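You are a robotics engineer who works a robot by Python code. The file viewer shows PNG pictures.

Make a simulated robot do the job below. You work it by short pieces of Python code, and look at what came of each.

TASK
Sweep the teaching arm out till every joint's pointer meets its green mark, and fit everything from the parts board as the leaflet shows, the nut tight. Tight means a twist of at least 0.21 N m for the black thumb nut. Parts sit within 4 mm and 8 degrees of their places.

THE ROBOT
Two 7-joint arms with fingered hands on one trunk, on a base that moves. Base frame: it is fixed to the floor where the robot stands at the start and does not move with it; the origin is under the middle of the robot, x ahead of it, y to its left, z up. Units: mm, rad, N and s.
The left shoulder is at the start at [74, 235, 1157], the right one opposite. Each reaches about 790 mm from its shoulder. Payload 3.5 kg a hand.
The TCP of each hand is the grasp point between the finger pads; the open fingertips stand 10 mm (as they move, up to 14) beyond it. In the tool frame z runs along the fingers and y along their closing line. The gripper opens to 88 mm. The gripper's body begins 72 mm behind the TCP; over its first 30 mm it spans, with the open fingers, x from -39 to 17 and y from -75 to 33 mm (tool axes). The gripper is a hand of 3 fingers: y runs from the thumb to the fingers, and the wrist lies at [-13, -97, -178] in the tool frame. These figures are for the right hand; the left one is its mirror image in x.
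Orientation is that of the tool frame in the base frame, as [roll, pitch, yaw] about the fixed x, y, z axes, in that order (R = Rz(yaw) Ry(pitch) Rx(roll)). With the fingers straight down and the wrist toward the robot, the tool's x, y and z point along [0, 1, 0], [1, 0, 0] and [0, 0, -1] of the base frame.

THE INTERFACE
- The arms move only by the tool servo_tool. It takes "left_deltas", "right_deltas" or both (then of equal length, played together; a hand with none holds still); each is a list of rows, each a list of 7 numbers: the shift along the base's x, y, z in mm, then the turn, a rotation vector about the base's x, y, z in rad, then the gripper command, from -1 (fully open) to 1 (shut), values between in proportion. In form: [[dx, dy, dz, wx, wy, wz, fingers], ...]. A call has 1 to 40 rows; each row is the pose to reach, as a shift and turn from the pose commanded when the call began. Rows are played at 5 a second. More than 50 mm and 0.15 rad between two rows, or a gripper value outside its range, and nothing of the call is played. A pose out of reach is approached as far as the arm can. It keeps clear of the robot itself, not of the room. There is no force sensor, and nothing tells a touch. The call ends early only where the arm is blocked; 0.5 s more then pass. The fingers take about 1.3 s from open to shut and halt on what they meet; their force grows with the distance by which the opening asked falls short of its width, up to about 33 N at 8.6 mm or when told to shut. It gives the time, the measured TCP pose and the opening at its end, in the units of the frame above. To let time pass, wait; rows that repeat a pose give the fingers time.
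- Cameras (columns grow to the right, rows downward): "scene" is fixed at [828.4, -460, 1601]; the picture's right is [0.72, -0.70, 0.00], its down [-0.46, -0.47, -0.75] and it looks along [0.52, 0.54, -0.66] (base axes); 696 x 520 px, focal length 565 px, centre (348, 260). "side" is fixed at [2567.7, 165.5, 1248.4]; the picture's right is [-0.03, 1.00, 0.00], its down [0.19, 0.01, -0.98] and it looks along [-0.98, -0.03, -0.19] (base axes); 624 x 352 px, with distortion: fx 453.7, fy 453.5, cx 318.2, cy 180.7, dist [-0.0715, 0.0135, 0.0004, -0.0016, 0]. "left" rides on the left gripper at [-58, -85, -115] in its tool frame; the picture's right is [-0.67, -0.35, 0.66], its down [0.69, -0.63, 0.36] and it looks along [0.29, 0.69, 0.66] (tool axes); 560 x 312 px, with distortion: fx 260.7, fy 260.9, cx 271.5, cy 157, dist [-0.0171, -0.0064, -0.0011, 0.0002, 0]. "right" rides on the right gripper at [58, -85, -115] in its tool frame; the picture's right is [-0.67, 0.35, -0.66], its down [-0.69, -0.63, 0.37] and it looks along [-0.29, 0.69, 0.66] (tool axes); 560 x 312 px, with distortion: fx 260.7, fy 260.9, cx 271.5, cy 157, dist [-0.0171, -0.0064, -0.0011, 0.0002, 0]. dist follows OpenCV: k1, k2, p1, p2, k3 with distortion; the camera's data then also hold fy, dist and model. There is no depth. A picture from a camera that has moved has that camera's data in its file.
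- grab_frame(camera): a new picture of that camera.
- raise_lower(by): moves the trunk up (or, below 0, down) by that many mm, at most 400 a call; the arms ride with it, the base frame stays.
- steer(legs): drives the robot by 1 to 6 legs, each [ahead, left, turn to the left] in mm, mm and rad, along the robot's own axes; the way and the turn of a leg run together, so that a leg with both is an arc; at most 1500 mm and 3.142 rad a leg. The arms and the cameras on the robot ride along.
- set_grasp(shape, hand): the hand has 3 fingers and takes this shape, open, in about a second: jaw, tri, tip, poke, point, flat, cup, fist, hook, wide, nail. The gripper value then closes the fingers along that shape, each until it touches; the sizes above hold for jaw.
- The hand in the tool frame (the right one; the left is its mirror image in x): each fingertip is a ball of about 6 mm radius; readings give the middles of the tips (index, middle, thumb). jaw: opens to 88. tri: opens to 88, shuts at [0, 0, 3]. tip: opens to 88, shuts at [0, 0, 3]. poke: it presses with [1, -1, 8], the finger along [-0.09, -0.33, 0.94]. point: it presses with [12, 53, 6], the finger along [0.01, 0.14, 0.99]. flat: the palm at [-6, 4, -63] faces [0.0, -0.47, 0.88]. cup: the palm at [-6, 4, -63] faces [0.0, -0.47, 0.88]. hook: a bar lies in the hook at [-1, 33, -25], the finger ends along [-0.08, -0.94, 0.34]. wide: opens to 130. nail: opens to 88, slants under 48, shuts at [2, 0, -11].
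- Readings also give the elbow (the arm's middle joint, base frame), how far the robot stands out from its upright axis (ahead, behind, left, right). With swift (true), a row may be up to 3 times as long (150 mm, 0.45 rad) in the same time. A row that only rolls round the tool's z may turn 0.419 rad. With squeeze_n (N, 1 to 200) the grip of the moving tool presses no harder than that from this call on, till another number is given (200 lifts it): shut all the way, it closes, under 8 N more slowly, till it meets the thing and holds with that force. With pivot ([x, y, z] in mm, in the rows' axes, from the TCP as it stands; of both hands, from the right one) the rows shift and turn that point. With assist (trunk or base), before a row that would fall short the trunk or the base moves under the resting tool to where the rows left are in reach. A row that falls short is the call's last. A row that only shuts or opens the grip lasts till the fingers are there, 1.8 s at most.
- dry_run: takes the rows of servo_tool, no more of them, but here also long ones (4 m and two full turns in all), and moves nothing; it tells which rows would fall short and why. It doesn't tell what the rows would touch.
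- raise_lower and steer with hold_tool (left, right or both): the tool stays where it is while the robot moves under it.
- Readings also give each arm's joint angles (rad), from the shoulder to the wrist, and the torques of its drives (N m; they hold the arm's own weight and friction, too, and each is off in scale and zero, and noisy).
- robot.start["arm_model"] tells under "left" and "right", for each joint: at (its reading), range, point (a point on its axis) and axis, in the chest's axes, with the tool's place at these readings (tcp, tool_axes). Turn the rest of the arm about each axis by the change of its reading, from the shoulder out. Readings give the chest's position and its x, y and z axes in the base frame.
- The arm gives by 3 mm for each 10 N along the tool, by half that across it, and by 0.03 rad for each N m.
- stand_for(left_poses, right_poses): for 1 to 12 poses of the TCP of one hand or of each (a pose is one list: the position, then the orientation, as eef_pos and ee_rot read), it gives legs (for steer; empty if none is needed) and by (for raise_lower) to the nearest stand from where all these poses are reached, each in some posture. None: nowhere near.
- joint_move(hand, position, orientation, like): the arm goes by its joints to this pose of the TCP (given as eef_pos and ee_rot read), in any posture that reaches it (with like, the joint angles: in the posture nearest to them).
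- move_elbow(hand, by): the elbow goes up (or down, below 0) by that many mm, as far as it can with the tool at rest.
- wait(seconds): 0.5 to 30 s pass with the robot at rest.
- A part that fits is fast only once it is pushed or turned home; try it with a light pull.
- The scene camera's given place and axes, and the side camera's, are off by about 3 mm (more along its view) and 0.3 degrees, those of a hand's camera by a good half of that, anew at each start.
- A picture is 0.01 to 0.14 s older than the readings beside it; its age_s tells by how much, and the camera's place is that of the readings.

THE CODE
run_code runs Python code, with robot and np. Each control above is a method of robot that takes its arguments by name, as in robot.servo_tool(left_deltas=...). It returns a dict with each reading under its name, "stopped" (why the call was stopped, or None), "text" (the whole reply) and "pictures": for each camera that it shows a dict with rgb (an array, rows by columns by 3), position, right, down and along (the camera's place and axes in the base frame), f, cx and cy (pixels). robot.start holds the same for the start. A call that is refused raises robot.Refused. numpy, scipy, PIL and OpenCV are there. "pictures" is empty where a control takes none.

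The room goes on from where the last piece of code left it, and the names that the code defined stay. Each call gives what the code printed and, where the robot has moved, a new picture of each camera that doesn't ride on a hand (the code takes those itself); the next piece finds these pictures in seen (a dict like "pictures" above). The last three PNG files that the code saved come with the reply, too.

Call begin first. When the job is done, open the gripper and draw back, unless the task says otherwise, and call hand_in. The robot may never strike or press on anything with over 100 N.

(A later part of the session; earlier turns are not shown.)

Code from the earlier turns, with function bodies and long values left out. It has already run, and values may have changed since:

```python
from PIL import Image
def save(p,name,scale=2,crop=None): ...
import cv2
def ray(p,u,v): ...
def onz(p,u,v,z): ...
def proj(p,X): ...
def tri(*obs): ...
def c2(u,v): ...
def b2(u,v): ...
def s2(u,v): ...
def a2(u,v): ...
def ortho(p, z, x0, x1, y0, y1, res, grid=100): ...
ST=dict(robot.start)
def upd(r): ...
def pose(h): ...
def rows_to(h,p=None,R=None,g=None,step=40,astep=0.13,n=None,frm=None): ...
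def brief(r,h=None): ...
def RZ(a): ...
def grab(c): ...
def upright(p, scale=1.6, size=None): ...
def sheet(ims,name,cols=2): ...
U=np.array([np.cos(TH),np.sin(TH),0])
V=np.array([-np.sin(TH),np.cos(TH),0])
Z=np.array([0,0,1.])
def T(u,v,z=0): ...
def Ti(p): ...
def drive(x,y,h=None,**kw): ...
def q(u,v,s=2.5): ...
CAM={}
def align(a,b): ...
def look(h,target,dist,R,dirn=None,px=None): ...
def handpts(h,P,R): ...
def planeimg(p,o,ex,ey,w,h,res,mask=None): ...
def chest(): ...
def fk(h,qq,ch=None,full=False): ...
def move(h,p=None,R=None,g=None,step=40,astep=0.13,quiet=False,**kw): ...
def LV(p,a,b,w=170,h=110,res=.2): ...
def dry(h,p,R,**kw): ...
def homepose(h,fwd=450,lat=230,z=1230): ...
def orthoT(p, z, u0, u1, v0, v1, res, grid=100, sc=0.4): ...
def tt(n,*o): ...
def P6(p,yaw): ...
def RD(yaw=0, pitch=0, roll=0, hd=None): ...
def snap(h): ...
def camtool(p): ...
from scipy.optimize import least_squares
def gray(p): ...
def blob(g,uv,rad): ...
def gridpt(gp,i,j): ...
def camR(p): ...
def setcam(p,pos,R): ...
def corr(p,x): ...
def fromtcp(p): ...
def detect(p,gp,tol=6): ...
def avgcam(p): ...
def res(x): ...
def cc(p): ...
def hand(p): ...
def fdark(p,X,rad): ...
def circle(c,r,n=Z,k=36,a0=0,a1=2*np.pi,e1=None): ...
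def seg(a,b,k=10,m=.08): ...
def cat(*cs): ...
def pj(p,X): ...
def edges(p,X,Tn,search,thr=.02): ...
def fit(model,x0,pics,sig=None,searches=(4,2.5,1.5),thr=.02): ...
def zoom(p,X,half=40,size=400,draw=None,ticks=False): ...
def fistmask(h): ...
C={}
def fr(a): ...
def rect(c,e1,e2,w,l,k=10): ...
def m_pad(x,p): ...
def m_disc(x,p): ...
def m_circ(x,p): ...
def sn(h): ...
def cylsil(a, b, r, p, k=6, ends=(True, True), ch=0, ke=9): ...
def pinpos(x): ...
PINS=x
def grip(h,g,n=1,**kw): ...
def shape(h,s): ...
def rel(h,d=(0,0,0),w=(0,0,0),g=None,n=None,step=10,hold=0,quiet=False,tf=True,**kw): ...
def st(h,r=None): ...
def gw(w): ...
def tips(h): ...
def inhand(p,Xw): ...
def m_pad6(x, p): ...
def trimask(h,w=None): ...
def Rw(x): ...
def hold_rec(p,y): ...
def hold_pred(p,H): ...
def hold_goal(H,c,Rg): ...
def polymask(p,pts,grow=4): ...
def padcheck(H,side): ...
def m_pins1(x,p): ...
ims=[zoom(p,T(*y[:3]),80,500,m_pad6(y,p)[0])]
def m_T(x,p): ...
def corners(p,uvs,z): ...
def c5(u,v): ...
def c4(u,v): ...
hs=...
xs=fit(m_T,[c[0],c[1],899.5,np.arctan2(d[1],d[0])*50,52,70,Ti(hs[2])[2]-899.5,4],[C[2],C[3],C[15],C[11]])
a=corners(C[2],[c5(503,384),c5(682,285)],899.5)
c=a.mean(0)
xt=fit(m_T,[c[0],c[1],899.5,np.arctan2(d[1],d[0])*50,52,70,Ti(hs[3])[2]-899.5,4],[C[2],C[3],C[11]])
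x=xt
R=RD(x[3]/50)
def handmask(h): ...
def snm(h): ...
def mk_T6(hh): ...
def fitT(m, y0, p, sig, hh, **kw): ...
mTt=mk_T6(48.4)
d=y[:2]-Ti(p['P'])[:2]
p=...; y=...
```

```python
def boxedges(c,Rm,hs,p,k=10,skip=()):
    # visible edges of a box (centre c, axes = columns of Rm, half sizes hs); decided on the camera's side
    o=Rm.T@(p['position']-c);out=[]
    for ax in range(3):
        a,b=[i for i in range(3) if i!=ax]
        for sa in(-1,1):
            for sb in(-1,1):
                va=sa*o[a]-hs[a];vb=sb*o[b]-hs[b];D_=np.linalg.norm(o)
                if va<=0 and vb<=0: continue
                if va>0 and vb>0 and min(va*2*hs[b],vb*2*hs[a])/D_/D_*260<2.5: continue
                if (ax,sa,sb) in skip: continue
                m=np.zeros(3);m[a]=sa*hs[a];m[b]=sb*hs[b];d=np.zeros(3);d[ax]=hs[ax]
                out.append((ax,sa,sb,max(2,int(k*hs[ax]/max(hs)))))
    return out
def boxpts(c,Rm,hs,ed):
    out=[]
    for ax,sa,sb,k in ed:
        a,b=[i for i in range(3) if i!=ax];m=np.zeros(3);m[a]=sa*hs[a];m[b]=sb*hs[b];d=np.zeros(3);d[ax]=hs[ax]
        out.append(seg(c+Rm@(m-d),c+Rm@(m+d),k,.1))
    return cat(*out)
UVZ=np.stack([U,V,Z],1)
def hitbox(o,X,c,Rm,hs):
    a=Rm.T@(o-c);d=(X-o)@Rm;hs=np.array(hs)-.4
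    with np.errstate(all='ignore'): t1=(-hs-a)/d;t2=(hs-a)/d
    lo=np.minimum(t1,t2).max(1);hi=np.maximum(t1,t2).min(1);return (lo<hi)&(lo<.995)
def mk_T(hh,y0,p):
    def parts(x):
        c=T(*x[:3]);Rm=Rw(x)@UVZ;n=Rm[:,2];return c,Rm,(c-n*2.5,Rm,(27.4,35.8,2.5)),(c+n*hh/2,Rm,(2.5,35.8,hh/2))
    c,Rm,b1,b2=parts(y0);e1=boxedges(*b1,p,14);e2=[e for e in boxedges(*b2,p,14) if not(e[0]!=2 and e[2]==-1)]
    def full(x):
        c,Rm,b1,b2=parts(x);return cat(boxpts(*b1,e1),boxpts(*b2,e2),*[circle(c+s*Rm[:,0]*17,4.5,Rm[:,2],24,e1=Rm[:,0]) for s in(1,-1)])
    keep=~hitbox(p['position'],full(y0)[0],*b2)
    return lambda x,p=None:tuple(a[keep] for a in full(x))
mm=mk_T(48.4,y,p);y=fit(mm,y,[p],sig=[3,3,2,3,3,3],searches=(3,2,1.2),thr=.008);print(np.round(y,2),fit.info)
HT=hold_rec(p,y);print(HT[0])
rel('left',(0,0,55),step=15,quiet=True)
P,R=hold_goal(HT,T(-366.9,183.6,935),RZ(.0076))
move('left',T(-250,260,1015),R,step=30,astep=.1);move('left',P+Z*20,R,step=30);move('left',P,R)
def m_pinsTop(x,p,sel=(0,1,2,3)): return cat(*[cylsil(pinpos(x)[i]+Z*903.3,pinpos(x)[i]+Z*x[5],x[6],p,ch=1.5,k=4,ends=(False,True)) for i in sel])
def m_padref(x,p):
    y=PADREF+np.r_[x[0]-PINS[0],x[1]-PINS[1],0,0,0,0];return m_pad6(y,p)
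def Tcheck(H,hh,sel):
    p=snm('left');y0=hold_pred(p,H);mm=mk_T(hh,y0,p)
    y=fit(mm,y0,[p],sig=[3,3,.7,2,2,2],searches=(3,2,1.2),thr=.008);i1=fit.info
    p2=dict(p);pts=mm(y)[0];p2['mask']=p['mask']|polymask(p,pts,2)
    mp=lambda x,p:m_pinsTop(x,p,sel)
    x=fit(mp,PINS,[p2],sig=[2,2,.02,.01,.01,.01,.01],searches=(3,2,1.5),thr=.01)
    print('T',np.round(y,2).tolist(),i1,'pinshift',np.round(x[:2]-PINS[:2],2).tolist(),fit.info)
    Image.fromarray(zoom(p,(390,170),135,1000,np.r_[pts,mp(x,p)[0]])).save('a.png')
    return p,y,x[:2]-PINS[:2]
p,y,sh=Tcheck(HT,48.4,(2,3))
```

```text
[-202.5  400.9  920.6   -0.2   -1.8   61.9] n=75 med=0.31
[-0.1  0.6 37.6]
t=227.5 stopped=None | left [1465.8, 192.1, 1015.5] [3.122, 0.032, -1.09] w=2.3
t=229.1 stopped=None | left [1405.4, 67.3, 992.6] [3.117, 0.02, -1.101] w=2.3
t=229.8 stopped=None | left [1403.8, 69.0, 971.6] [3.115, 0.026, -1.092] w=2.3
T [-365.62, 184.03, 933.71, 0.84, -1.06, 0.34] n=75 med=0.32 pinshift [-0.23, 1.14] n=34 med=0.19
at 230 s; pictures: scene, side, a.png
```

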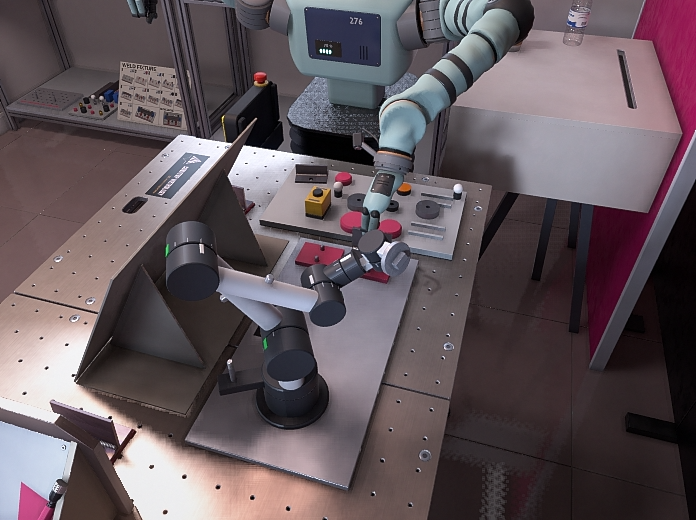

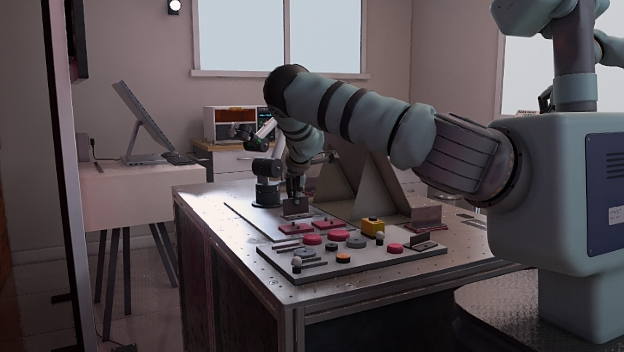

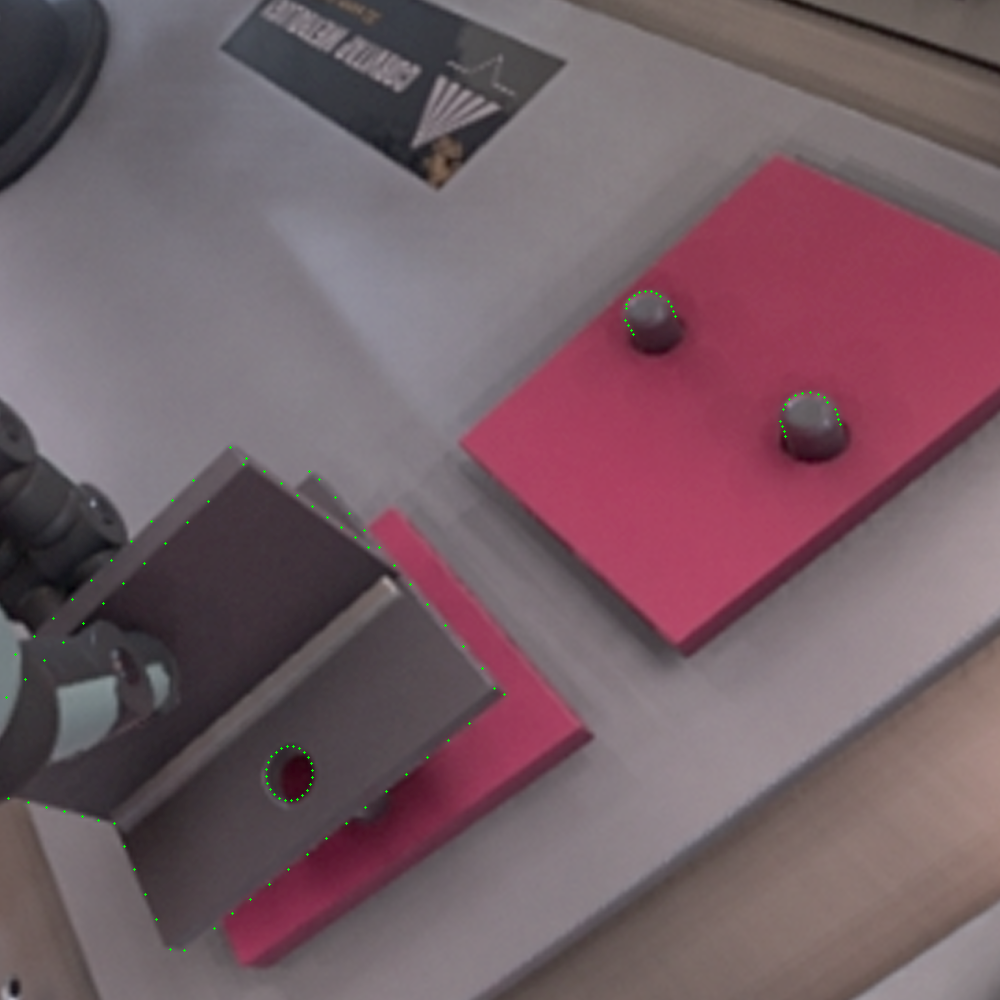

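```python
def adjust(h,y,tgt,rot,gain=1.,rg=.7,**kw):
    # shift the held part's reference point from y[:3] to tgt, turning it toward rot (x50 units) about that point
    w=(np.array(rot)-y[3:6])/50*rg;d=(np.array(tgt)-y[:3])*gain
    lever=Ti(pose(h)[0])-y[:3];return rel(h,d+np.cross(w,lever),w,**kw)
HT=hold_rec(p,y)
adjust('left',y,[-367.0+sh[0]*.7,183.6+sh[1]*.7,920.5],[0,0,.38],step=5)
p,y,sh=Tcheck(HT,48.4,(2,3))
```

```text
left T [-366.4  184.6  959.5] rpy [3.103, 0.022, -1.089] w 2.3 stop None
T [-368.48, 183.54, 919.43, 0.32, -1.82, 0.18] n=75 med=0.30 pinshift [-0.75, 0.72] n=34 med=0.24
at 231 s; pictures: scene, side, a.png
```

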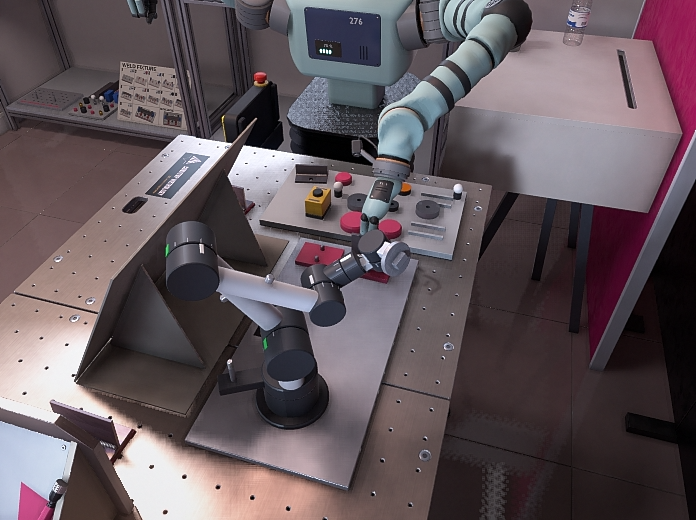

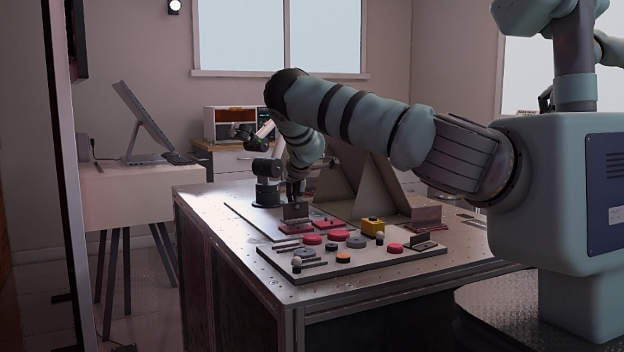

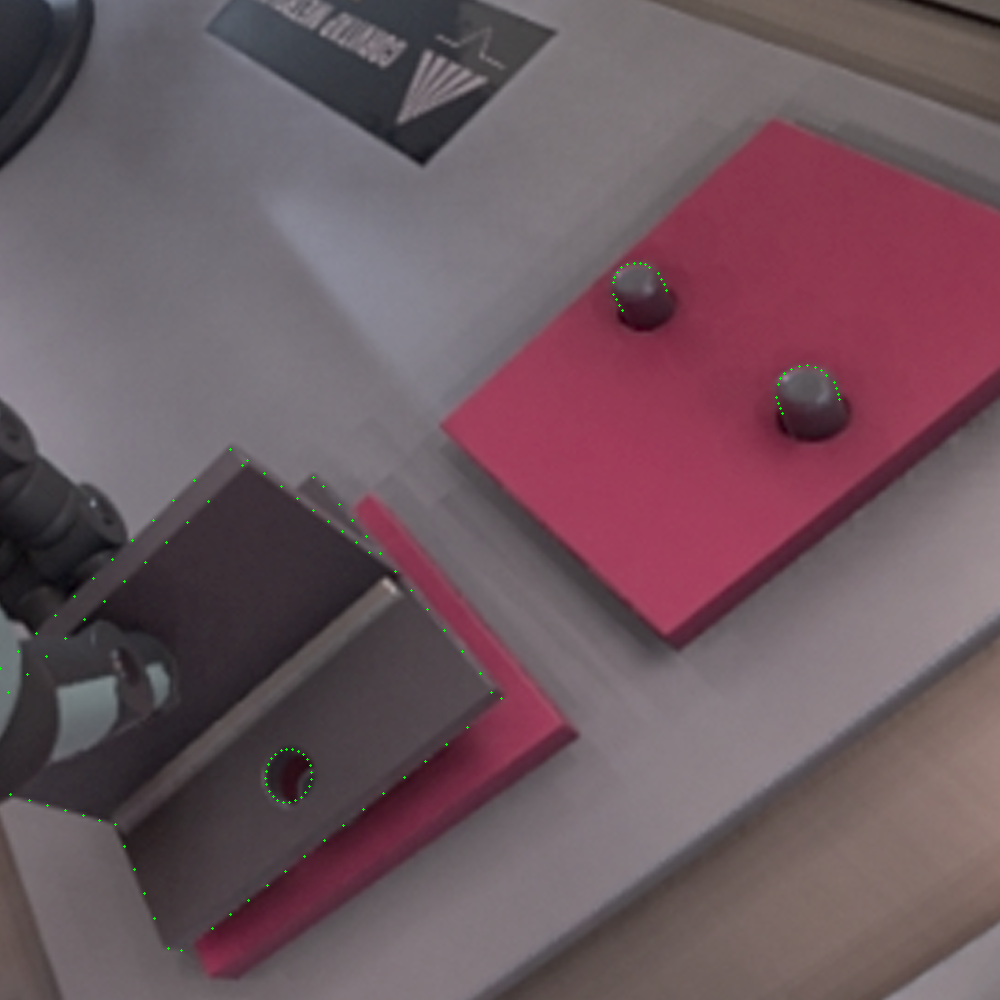

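```python
rel('left',(0.5,0.6,-1.5),n=2);t0=np.array(ST['left_joint torques'])
rel('left',(0,0,-6),step=1.2);print(np.array(ST['left_joint torques'])-t0)
p,y,sh=Tcheck(HT,48.4,(2,3))
```

```text
left T [-365.8  184.5  957. ] rpy [3.103, 0.022, -1.091] w 2.0 stop None
left T [-364.4  182.7  950.7] rpy [3.103, 0.022, -1.091] w 2.5 stop None
[-0.2 -0.   0.   0.7  0.1  0.1  0. ]
T [-367.3, 182.3, 912.05, -0.72, -1.46, 0.67] n=75 med=0.27 pinshift [0.13, -0.15] n=34 med=0.25
at 233 s; pictures: scene, side, a.png
```

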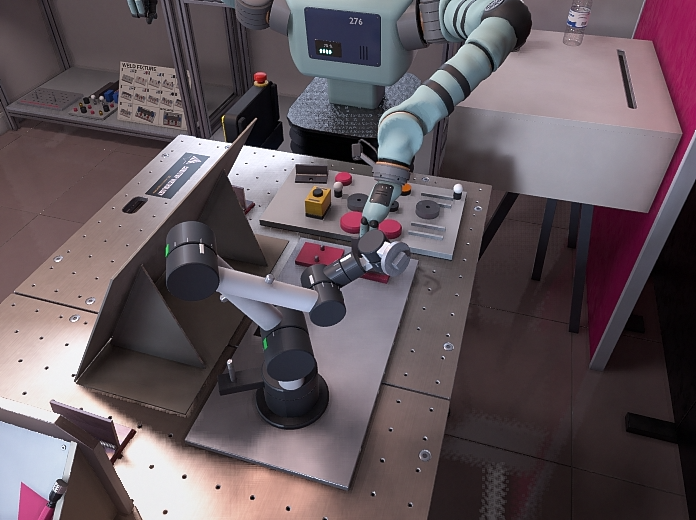

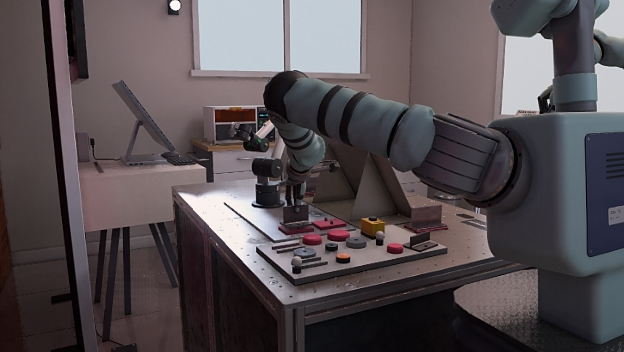

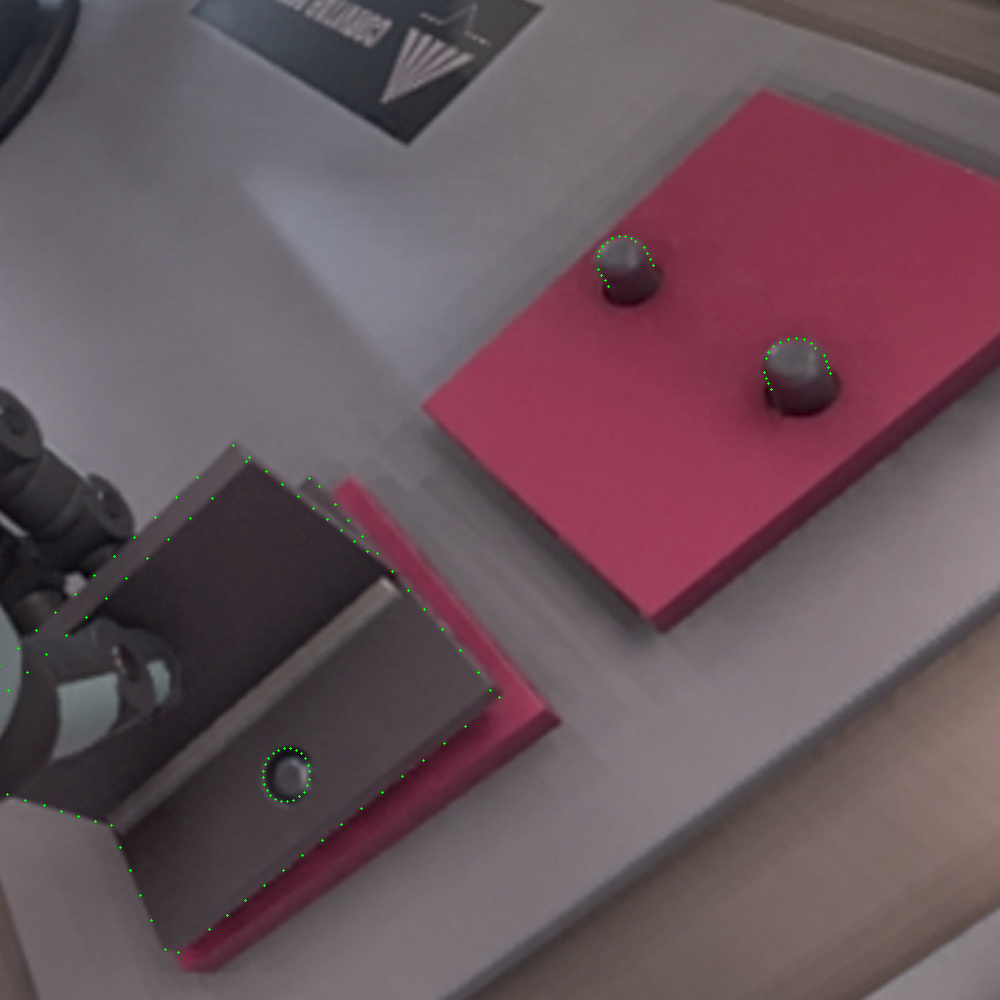

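```python
rel('left',(0,0,-6.5),step=1.2);print(np.array(ST['left_joint torques'])-t0)
grip('left',gw(28),1)
rel('left',(0,0,45),step=12)
p=snm('left');y0=np.array([-367,183.5,908.5,0,0,.4]);mm=mk_T(48.4,y0,p);y=fit(mm,y0,[p],sig=[1,1,3,2,2,2],searches=(3,2,1.2),thr=.008);print(np.round(y,2),fit.info)
Image.fromarray(zoom(p,(390,170),135,800,mm(y)[0])).save('a.png')
x=xs;R=RD(x[3]/50)
move('left',T(-250,280,1020),RD(0.1));move('left',T(x[0],x[1],1000),R);move('left',T(x[0],x[1],950),R)
p=snm('left');y0=np.array([x[0],x[1],900.5,0,0,x[3]]);mm=mk_T(26,y0,p);y=fit(mm,y0,[p],sig=[3,3,.5,.01,.01,2],searches=(3,2,1.2),thr=.008);print(np.round(y,2),fit.info,Ti(p['P']))
Image.fromarray(zoom(p,(350,170),130,800,mm(y)[0])).save('b.png')
```

```text
left T [-366.9  185.3  945.4] rpy [3.103, 0.022, -1.091] w 2.4 stop None
[-0.6 -1.   0.1  0.3  0.1  0.1 -0. ]
left T [-366.3  184.   989.7] rpy [3.103, 0.022, -1.091] w 29.5 stop None
[-367.8  183.1  904.9    0.2    0.1    0.2] n=85 med=0.18
t=238.5 stopped=None | left [1458.3, 209.5, 1019.9] [3.138, -0.01, -0.976] w=29.5
t=240.0 stopped=None | left [1529.9, 374.4, 1001.6] [-3.14, 0.0, -0.826] w=29.5
t=240.9 stopped=None | left [1528.0, 376.1, 950.4] [-3.14, 0.004, -0.834] w=29.5
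[-110.   392.8  899.4   -0.    -0.    12.2] n=97 med=0.25 [-110.4  394.6  950.2]
at 241 s; pictures: scene, side, a.png, b.png
```

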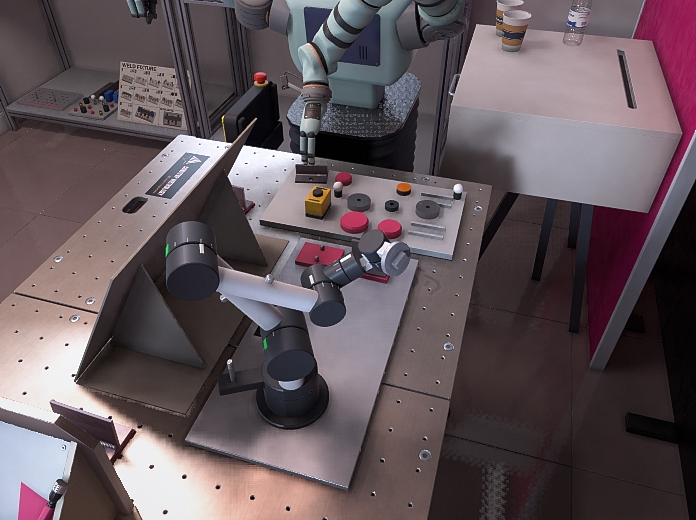

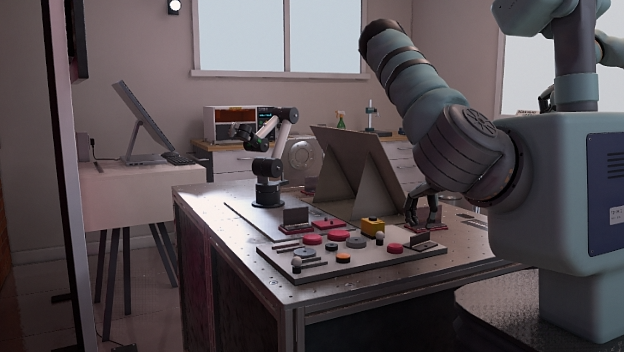

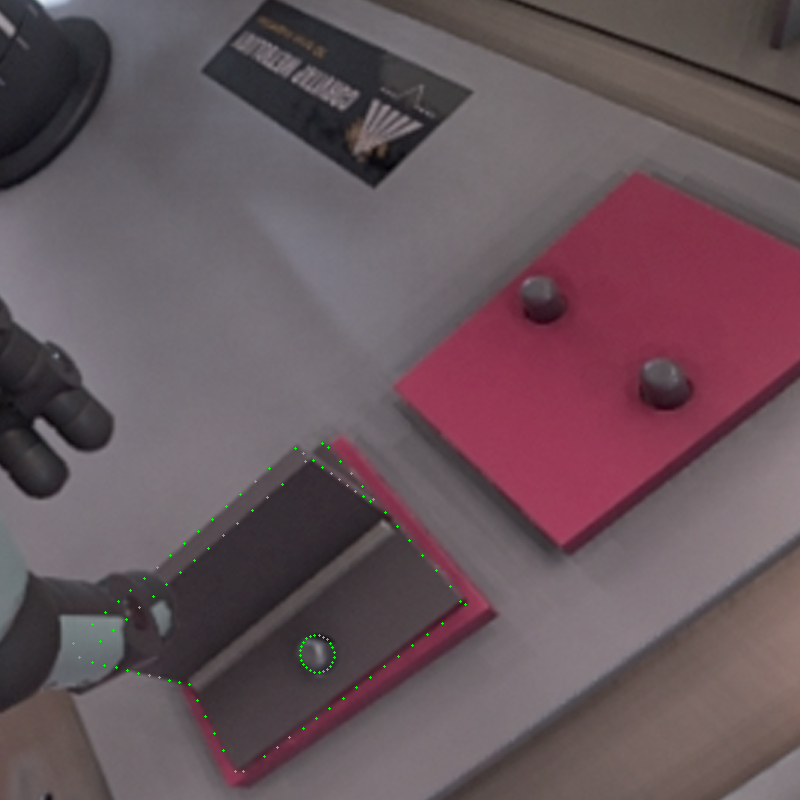

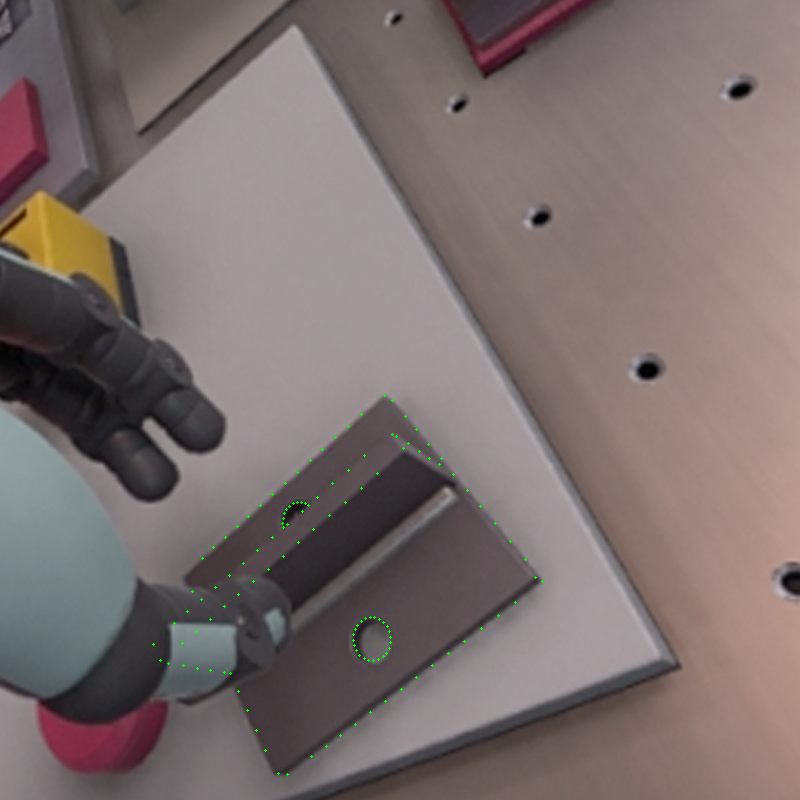

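```python
def mk_T(hh,y0,p,th=4.):
    def parts(x):
        c=T(*x[:3]);Rm=Rw(x)@UVZ;n=Rm[:,2];return c,Rm,(c-n*th/2,Rm,(27.2,35.8,th/2)),(c+n*hh/2,Rm,(2.5,35.8,hh/2))
    c,Rm,b1,b2=parts(y0);e1=boxedges(*b1,p,14);e2=[e for e in boxedges(*b2,p,14) if not(e[0]!=2 and e[2]==-1)]
    def full(x):
        c,Rm,b1,b2=parts(x);return cat(boxpts(*b1,e1),boxpts(*b2,e2),*[circle(c+s*Rm[:,0]*17,4.6,Rm[:,2],24,e1=Rm[:,0]) for s in(1,-1)])
    keep=~hitbox(p['position'],full(y0)[0],*b2)
    return lambda x,p=None:tuple(a[keep] for a in full(x))
d=np.array([-109.9,393.6])-Ti(p['P'])[:2]
rel('left',(d[0],d[1],917.5-Ti(p['P'])[2]),step=8,hold=1)
grip('left',1,squeeze_n=18);st('left');z0=pose('left')[0][2]
rel('left',(0,0,20),step=5)
p=snm('left');y0=np.array([-110,393.5,900.3+p['P'][2]-z0,0,0,12.2]);mm=mk_T(26,y0,p);y=fit(mm,y0,[p],sig=[3,3,.7,2,2,2],searches=(4,3,2,1.2),thr=.008);print(np.round(y,2),fit.info,Ti(p['P']))
Image.fromarray(zoom(p,(350,170),130,800,mm(y)[0])).save('b.png')
HS=hold_rec(p,y);print(HS[0])
rel('left',(0,0,60),step=15,quiet=True)
P,R=hold_goal(HS,T(-367.4,283.4,940),RZ(.0076))
move('left',P+Z*45,R,step=30,astep=.1);move('left',P,R,step=20)
p,y,sh=Tcheck(HS,26,(2,))
```

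```text
left T [-109.2  394.4  915.9] rpy [-3.14, 0.004, -0.834] w 29.5 stop None
left T [-109.4  394.2  915.9] rpy [-3.14, 0.006, -0.834] w 1.2 stop None
left T [-110.6  393.7  936.6] rpy [-3.14, 0.006, -0.834] w 0.9 stop None
[-109.6  392.2  921.4   -8.9   -7.2   12.7] n=61 med=0.57 [-110.5  393.8  936.9]
[ 1.9 -0.4 15.5]
t=250.7 stopped=None | left [1356.2, 155.3, 999.8] [3.024, 0.194, -1.091] w=1.1
t=252.2 stopped=None | left [1356.3, 155.5, 955.1] [3.015, 0.199, -1.094] w=1.1
T [-365.87, 285.48, 940.89, -0.98, 0.03, -0.84] n=62 med=0.45 pinshift [1.39, 0.84] n=7 med=0.51
at 252 s; pictures: scene, side, b.png, a.png
```

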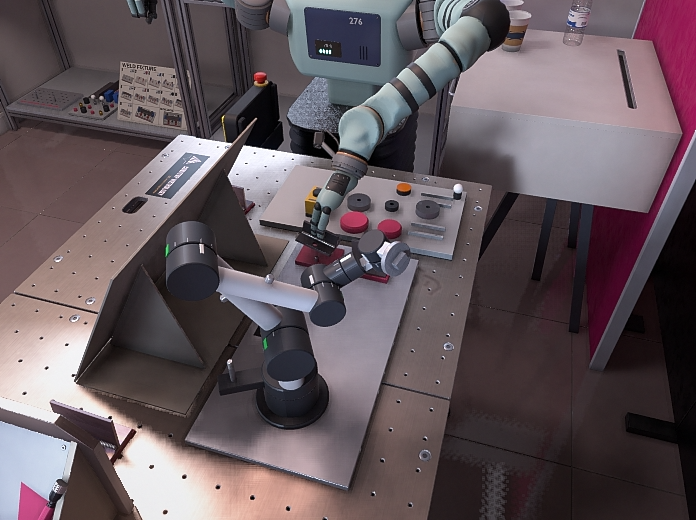

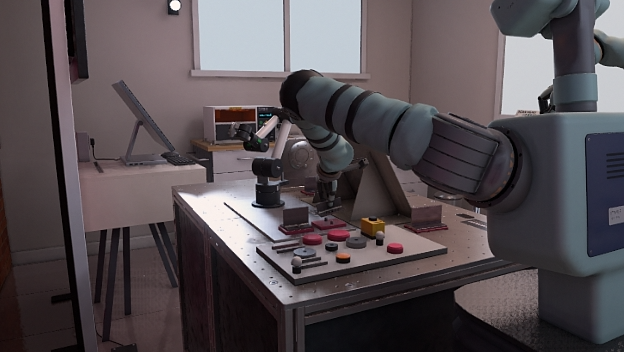

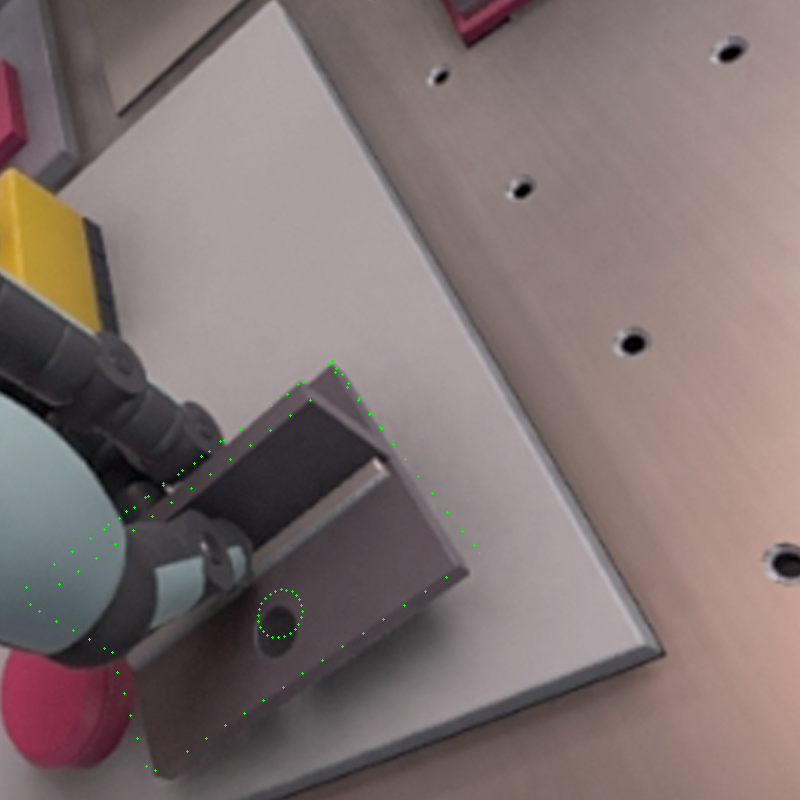

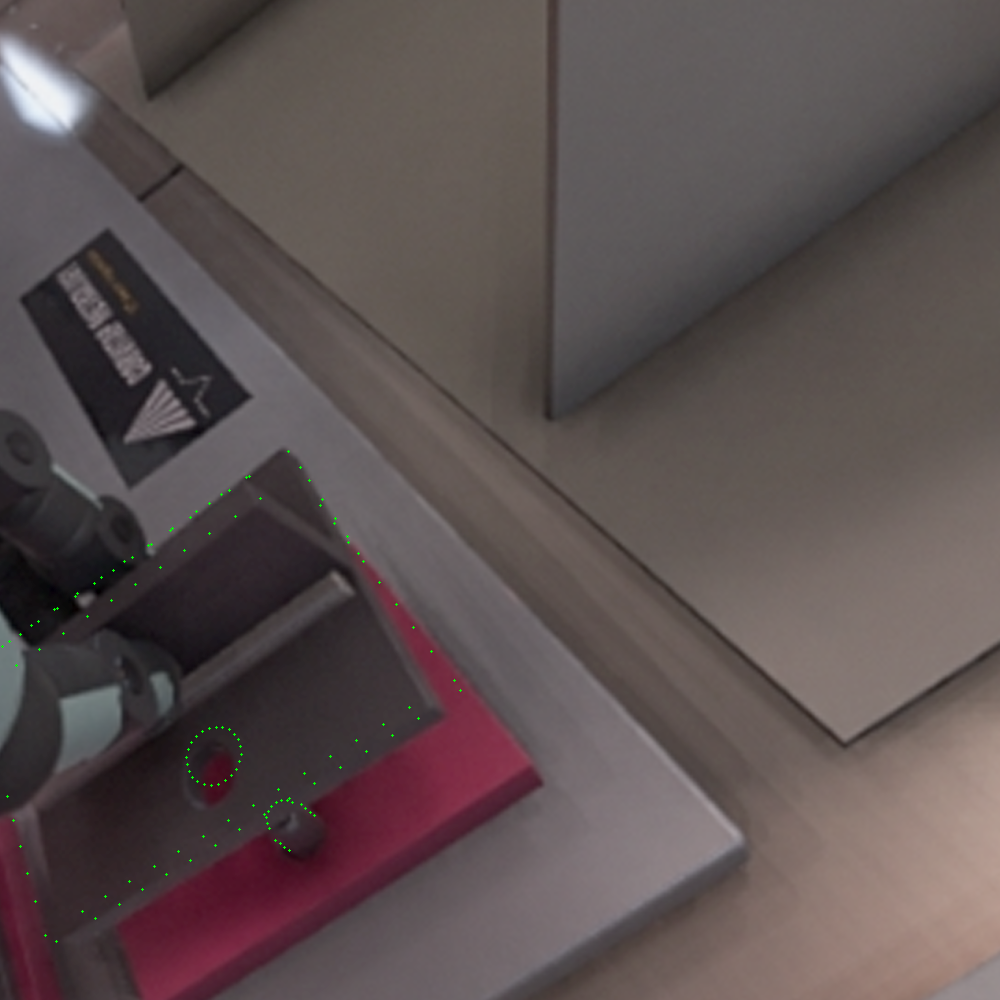

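```python
def zz(pts,c,half,size): s=size/(2*half);return np.array(pts,float)/s+np.array(c)-half
def pnp(p,obj,uv,y0):
    f=lambda y:(pj(p,T(*y[:3])+np.array(obj,float)@(Rw(y)@UVZ).T)-uv).ravel()
    s=least_squares(f,y0);print('pnp res',np.round(s.fun,1));return s.x
y0=pnp(p,[(-27.2,35.8,0),(-2.5,35.8,26),(2.5,35.8,26),(27.2,35.8,0),(27.2,-35.8,0),(17,0,0)],zz([(288,449),(245,482),(262,503),(428,708),(48,935),(207,775)],(390,170),135,1000),y);print(y0)
mm=mk_T(26,y0,p);y=fit(mm,y0,[p],sig=[3,3,3,2,2,2],searches=(2,1.2),thr=.008);print(np.round(y,2),fit.info,Ti(p['P']))
Image.fromarray(zoom(p,(340,210),100,900,mm(y)[0])).save('a.png')
save(seen['side'],'b.png',10,(270,170,370,250));save(seen['scene'],'c.png',10,(280,200,360,280))
```

```text
pnp res [-0.4  0.4  0.9 -0.9 -0.5 -0.1 -0.   1.   1.   0.2 -1.  -0.5]
[-365.9  284.1  938.3    8.5    0.1   -6.7]
[-364.7  284.5  939.1    9.9    0.8   -5.8] n=70 med=0.25 [-365.3  282.6  955.6]
at 252 s; pictures: a.png, b.png, c.png
```

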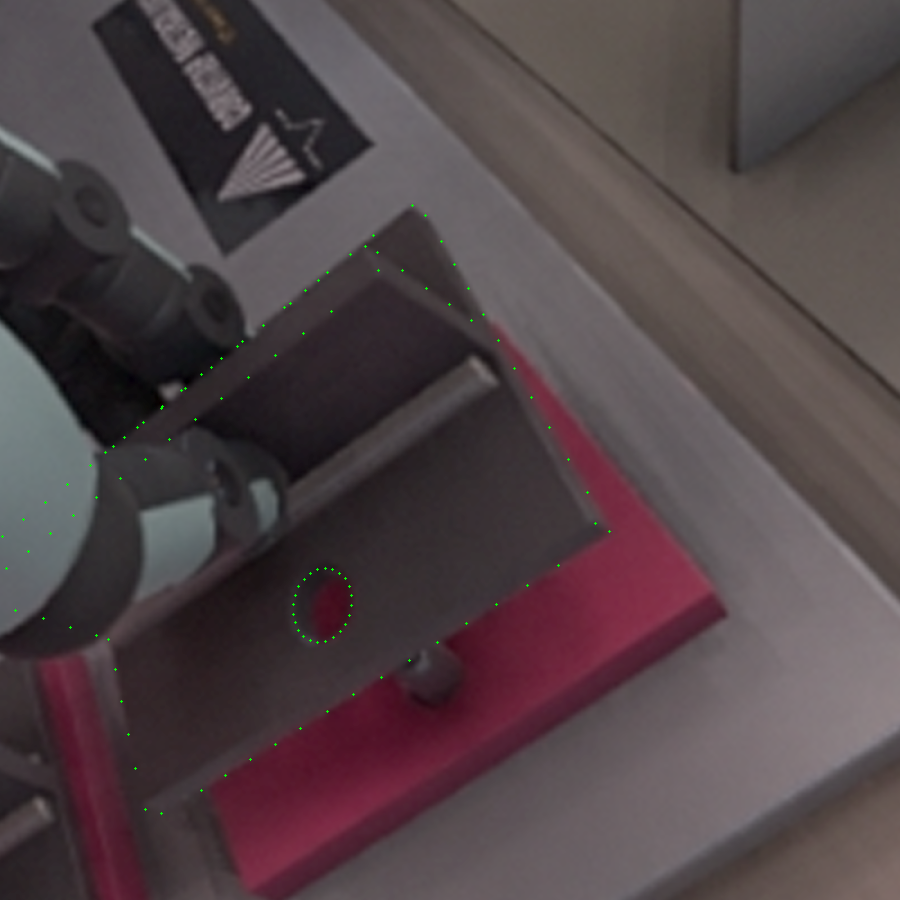

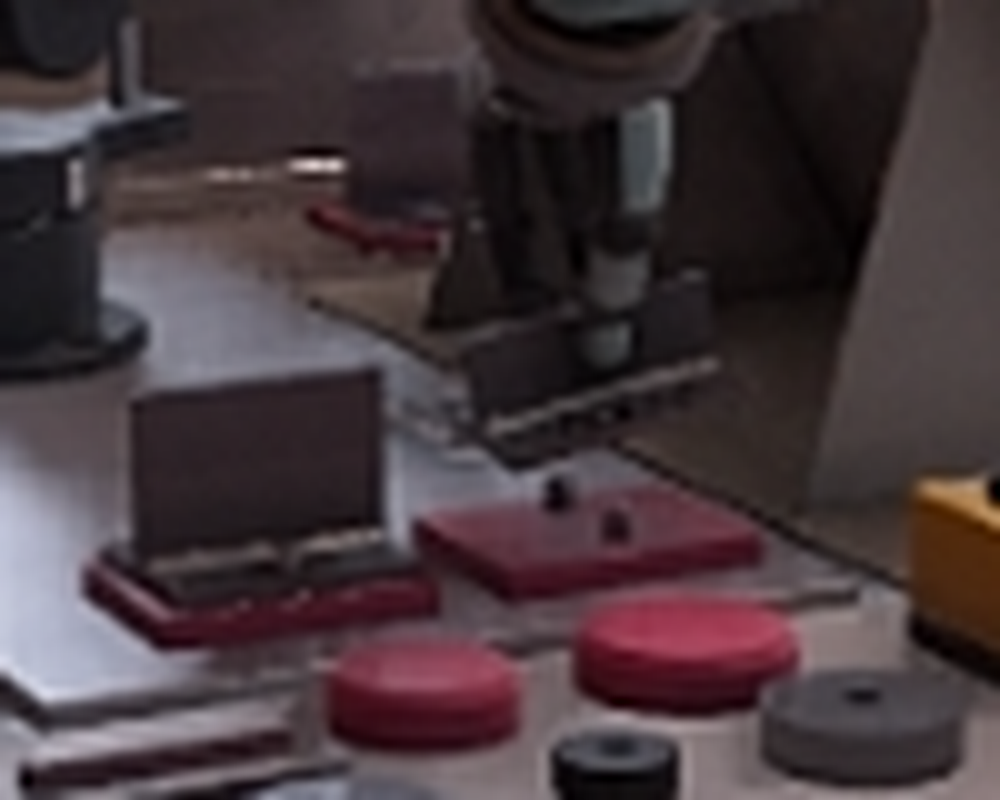

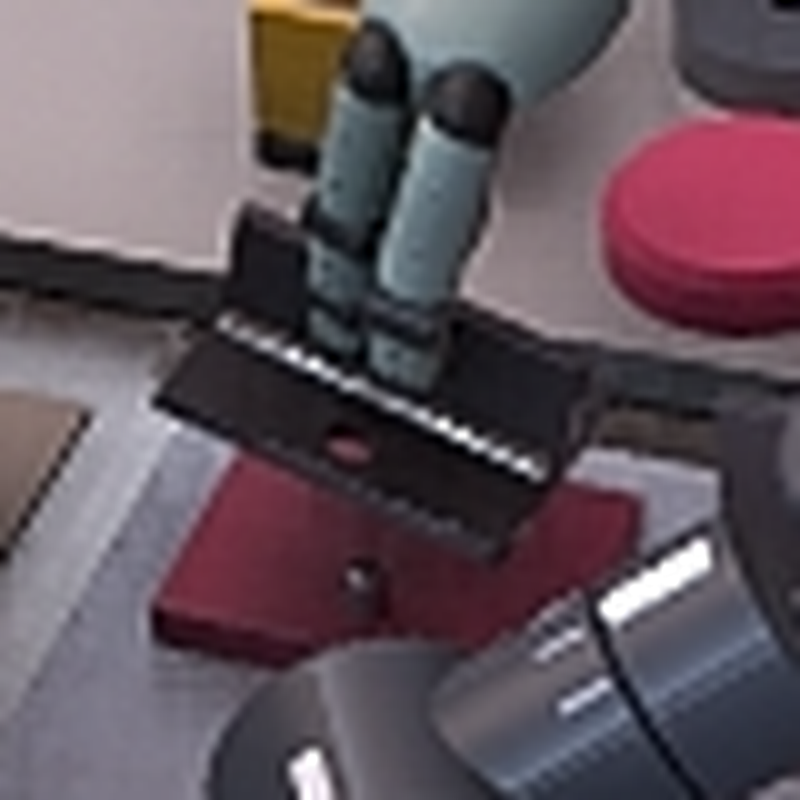

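```python
HS=hold_rec(p,y)
P,R=hold_goal(HS,T(-367.4,283.4,933),RZ(.0076))
move('left',P,R,step=10,astep=.05)
p,y,sh=Tcheck(HS,26,(2,))
HS=hold_rec(p,y)
```

```text
t=253.8 stopped=None | left [1352.4, 154.6, 951.1] [3.02, -0.001, -0.971] w=0.7
T [-368.12, 282.49, 934.34, 0.17, 0.42, 0.64] n=70 med=0.28 pinshift [0.17, -0.17] n=4 med=0.15
at 254 s; pictures: scene, side, a.png
```

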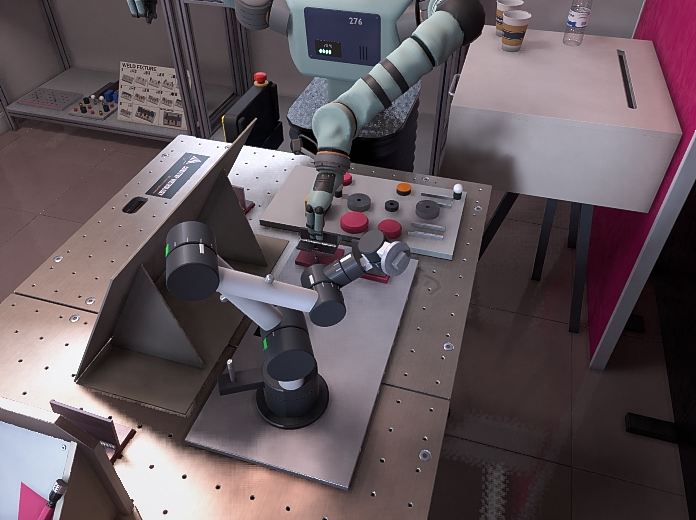

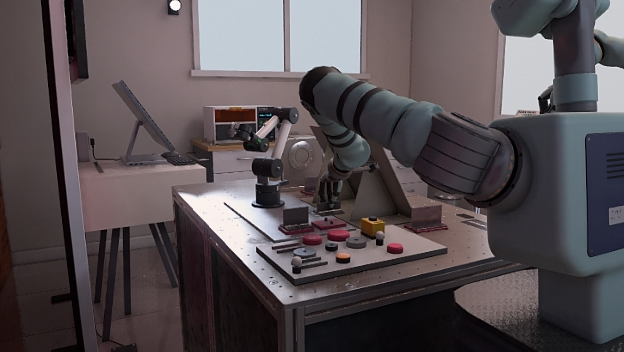

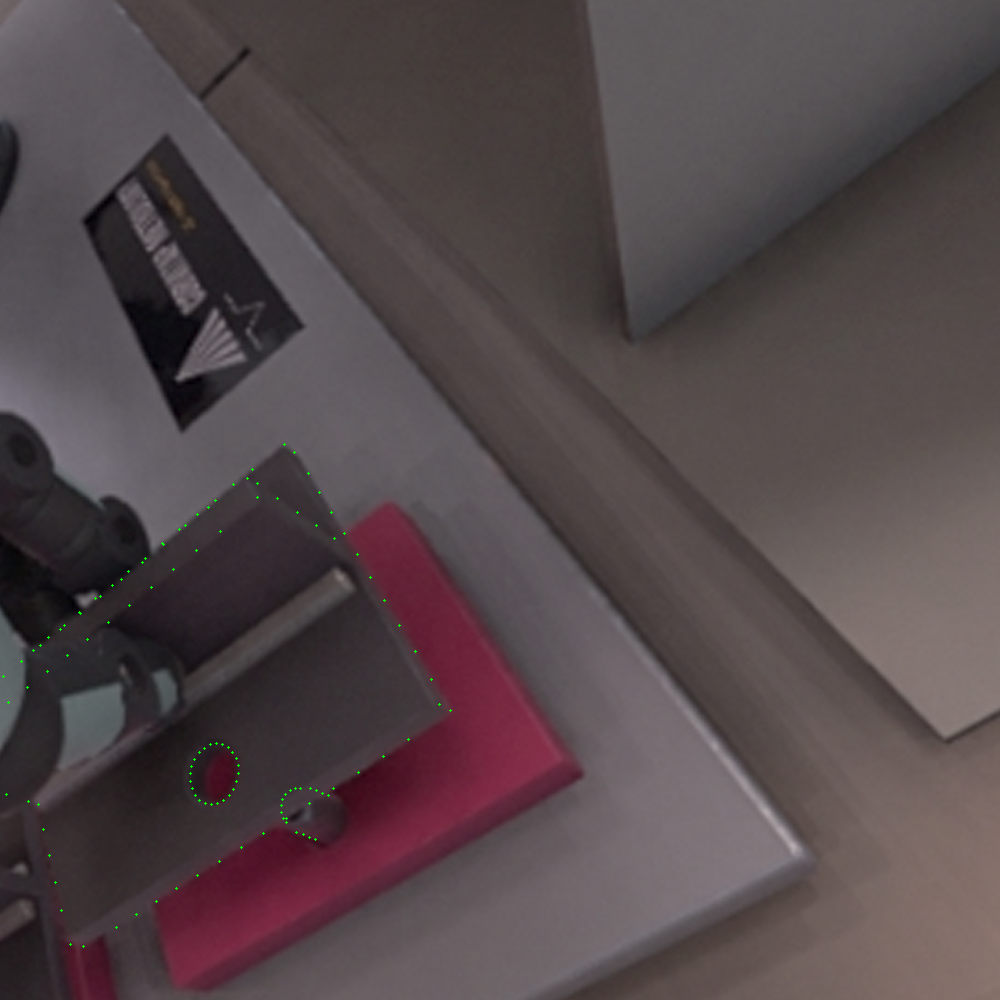

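```python
adjust('left',y,[-367.3,283.7,919.5],[0,0,.38],step=5)
p,y,sh=Tcheck(HS,26,(2,))
Image.fromarray(zoom(p,(330,220),70,900,np.r_[mk_T(26,y,p)(y)[0],circle(pinpos(PINS)[2]+Z*913,2.5,k=12)[0]])).save('a.png')
```

```text
left T [-367.7  285.8  937.2] rpy [3.03, 0.001, -0.97] w 0.7 stop None
T [-367.52, 285.67, 920.07, 0.09, 0.01, 0.49] n=69 med=0.19 pinshift [0.0, 0.0] n=0 med=-1.00
at 255 s; pictures: scene, side, a.png
```

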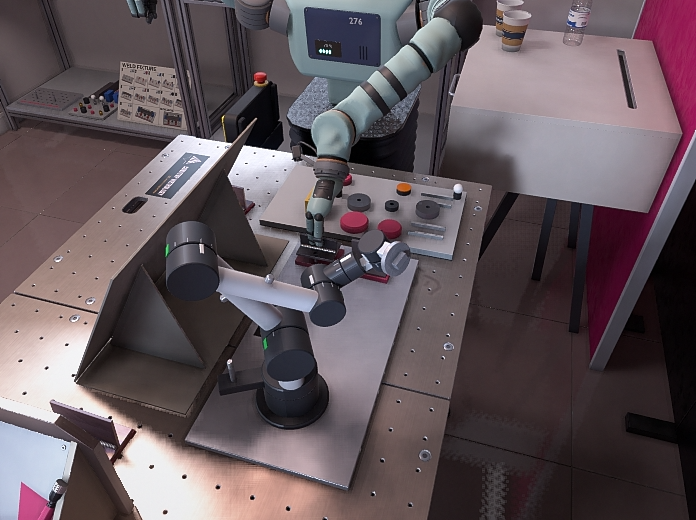

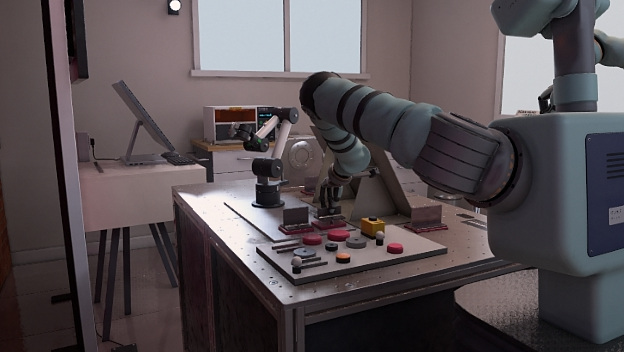

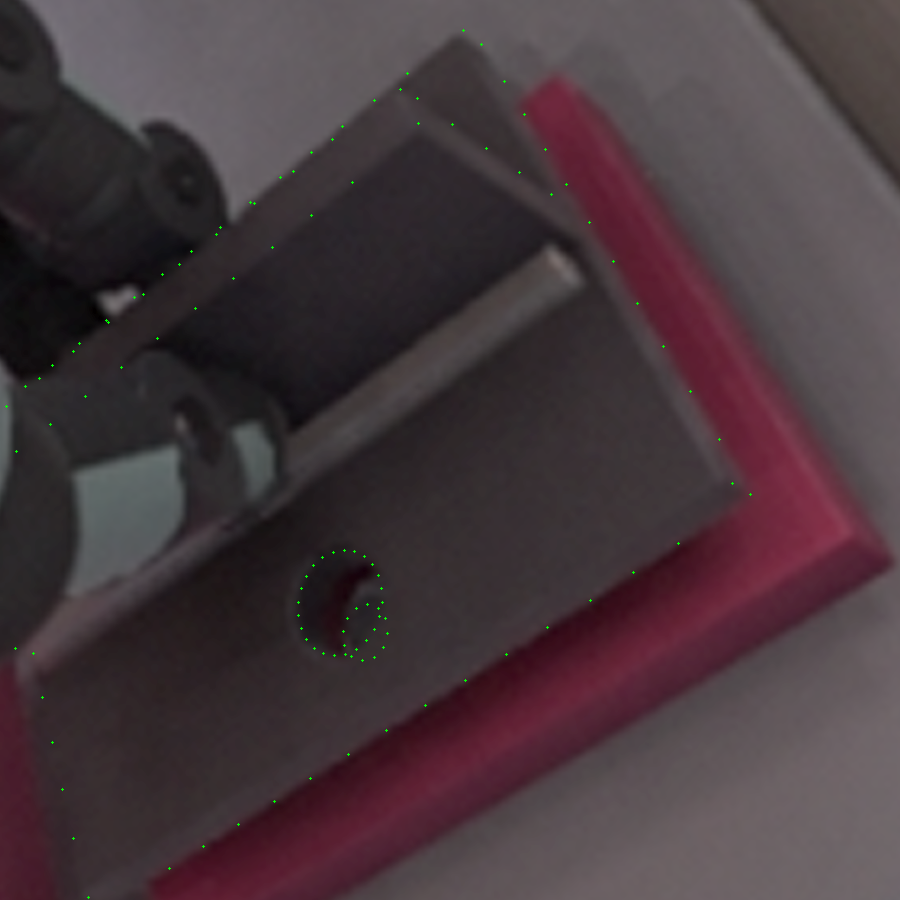

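```python
rel('left',(0,-1.3,-1.5),n=2);t0=np.array(ST['left_joint torques'])
rel('left',(0,0,-7),step=1.2);print(np.array(ST['left_joint torques'])-t0)
p,y,sh=Tcheck(HS,26,(2,))
Image.fromarray(zoom(p,(330,220),70,900,np.r_[mk_T(26,y,p)(y)[0],circle(pinpos(PINS)[2]+Z*913,2.5,k=12)[0]])).save('a.png')
```

```text
left T [-368.2  285.5  934.6] rpy [3.03, 0.001, -0.97] w 0.1 stop None
left T [-368.2  283.8  929.1] rpy [3.03, 0.001, -0.97] w 1.0 stop None
[-0.9 -1.8  0.2  1.2  0.4  0.2  0. ]
T [-366.73, 284.05, 912.57, 0.88, 0.0, 0.38] n=67 med=0.38 pinshift [0.0, 0.0] n=0 med=-1.00
at 257 s; pictures: scene, side, a.png
```

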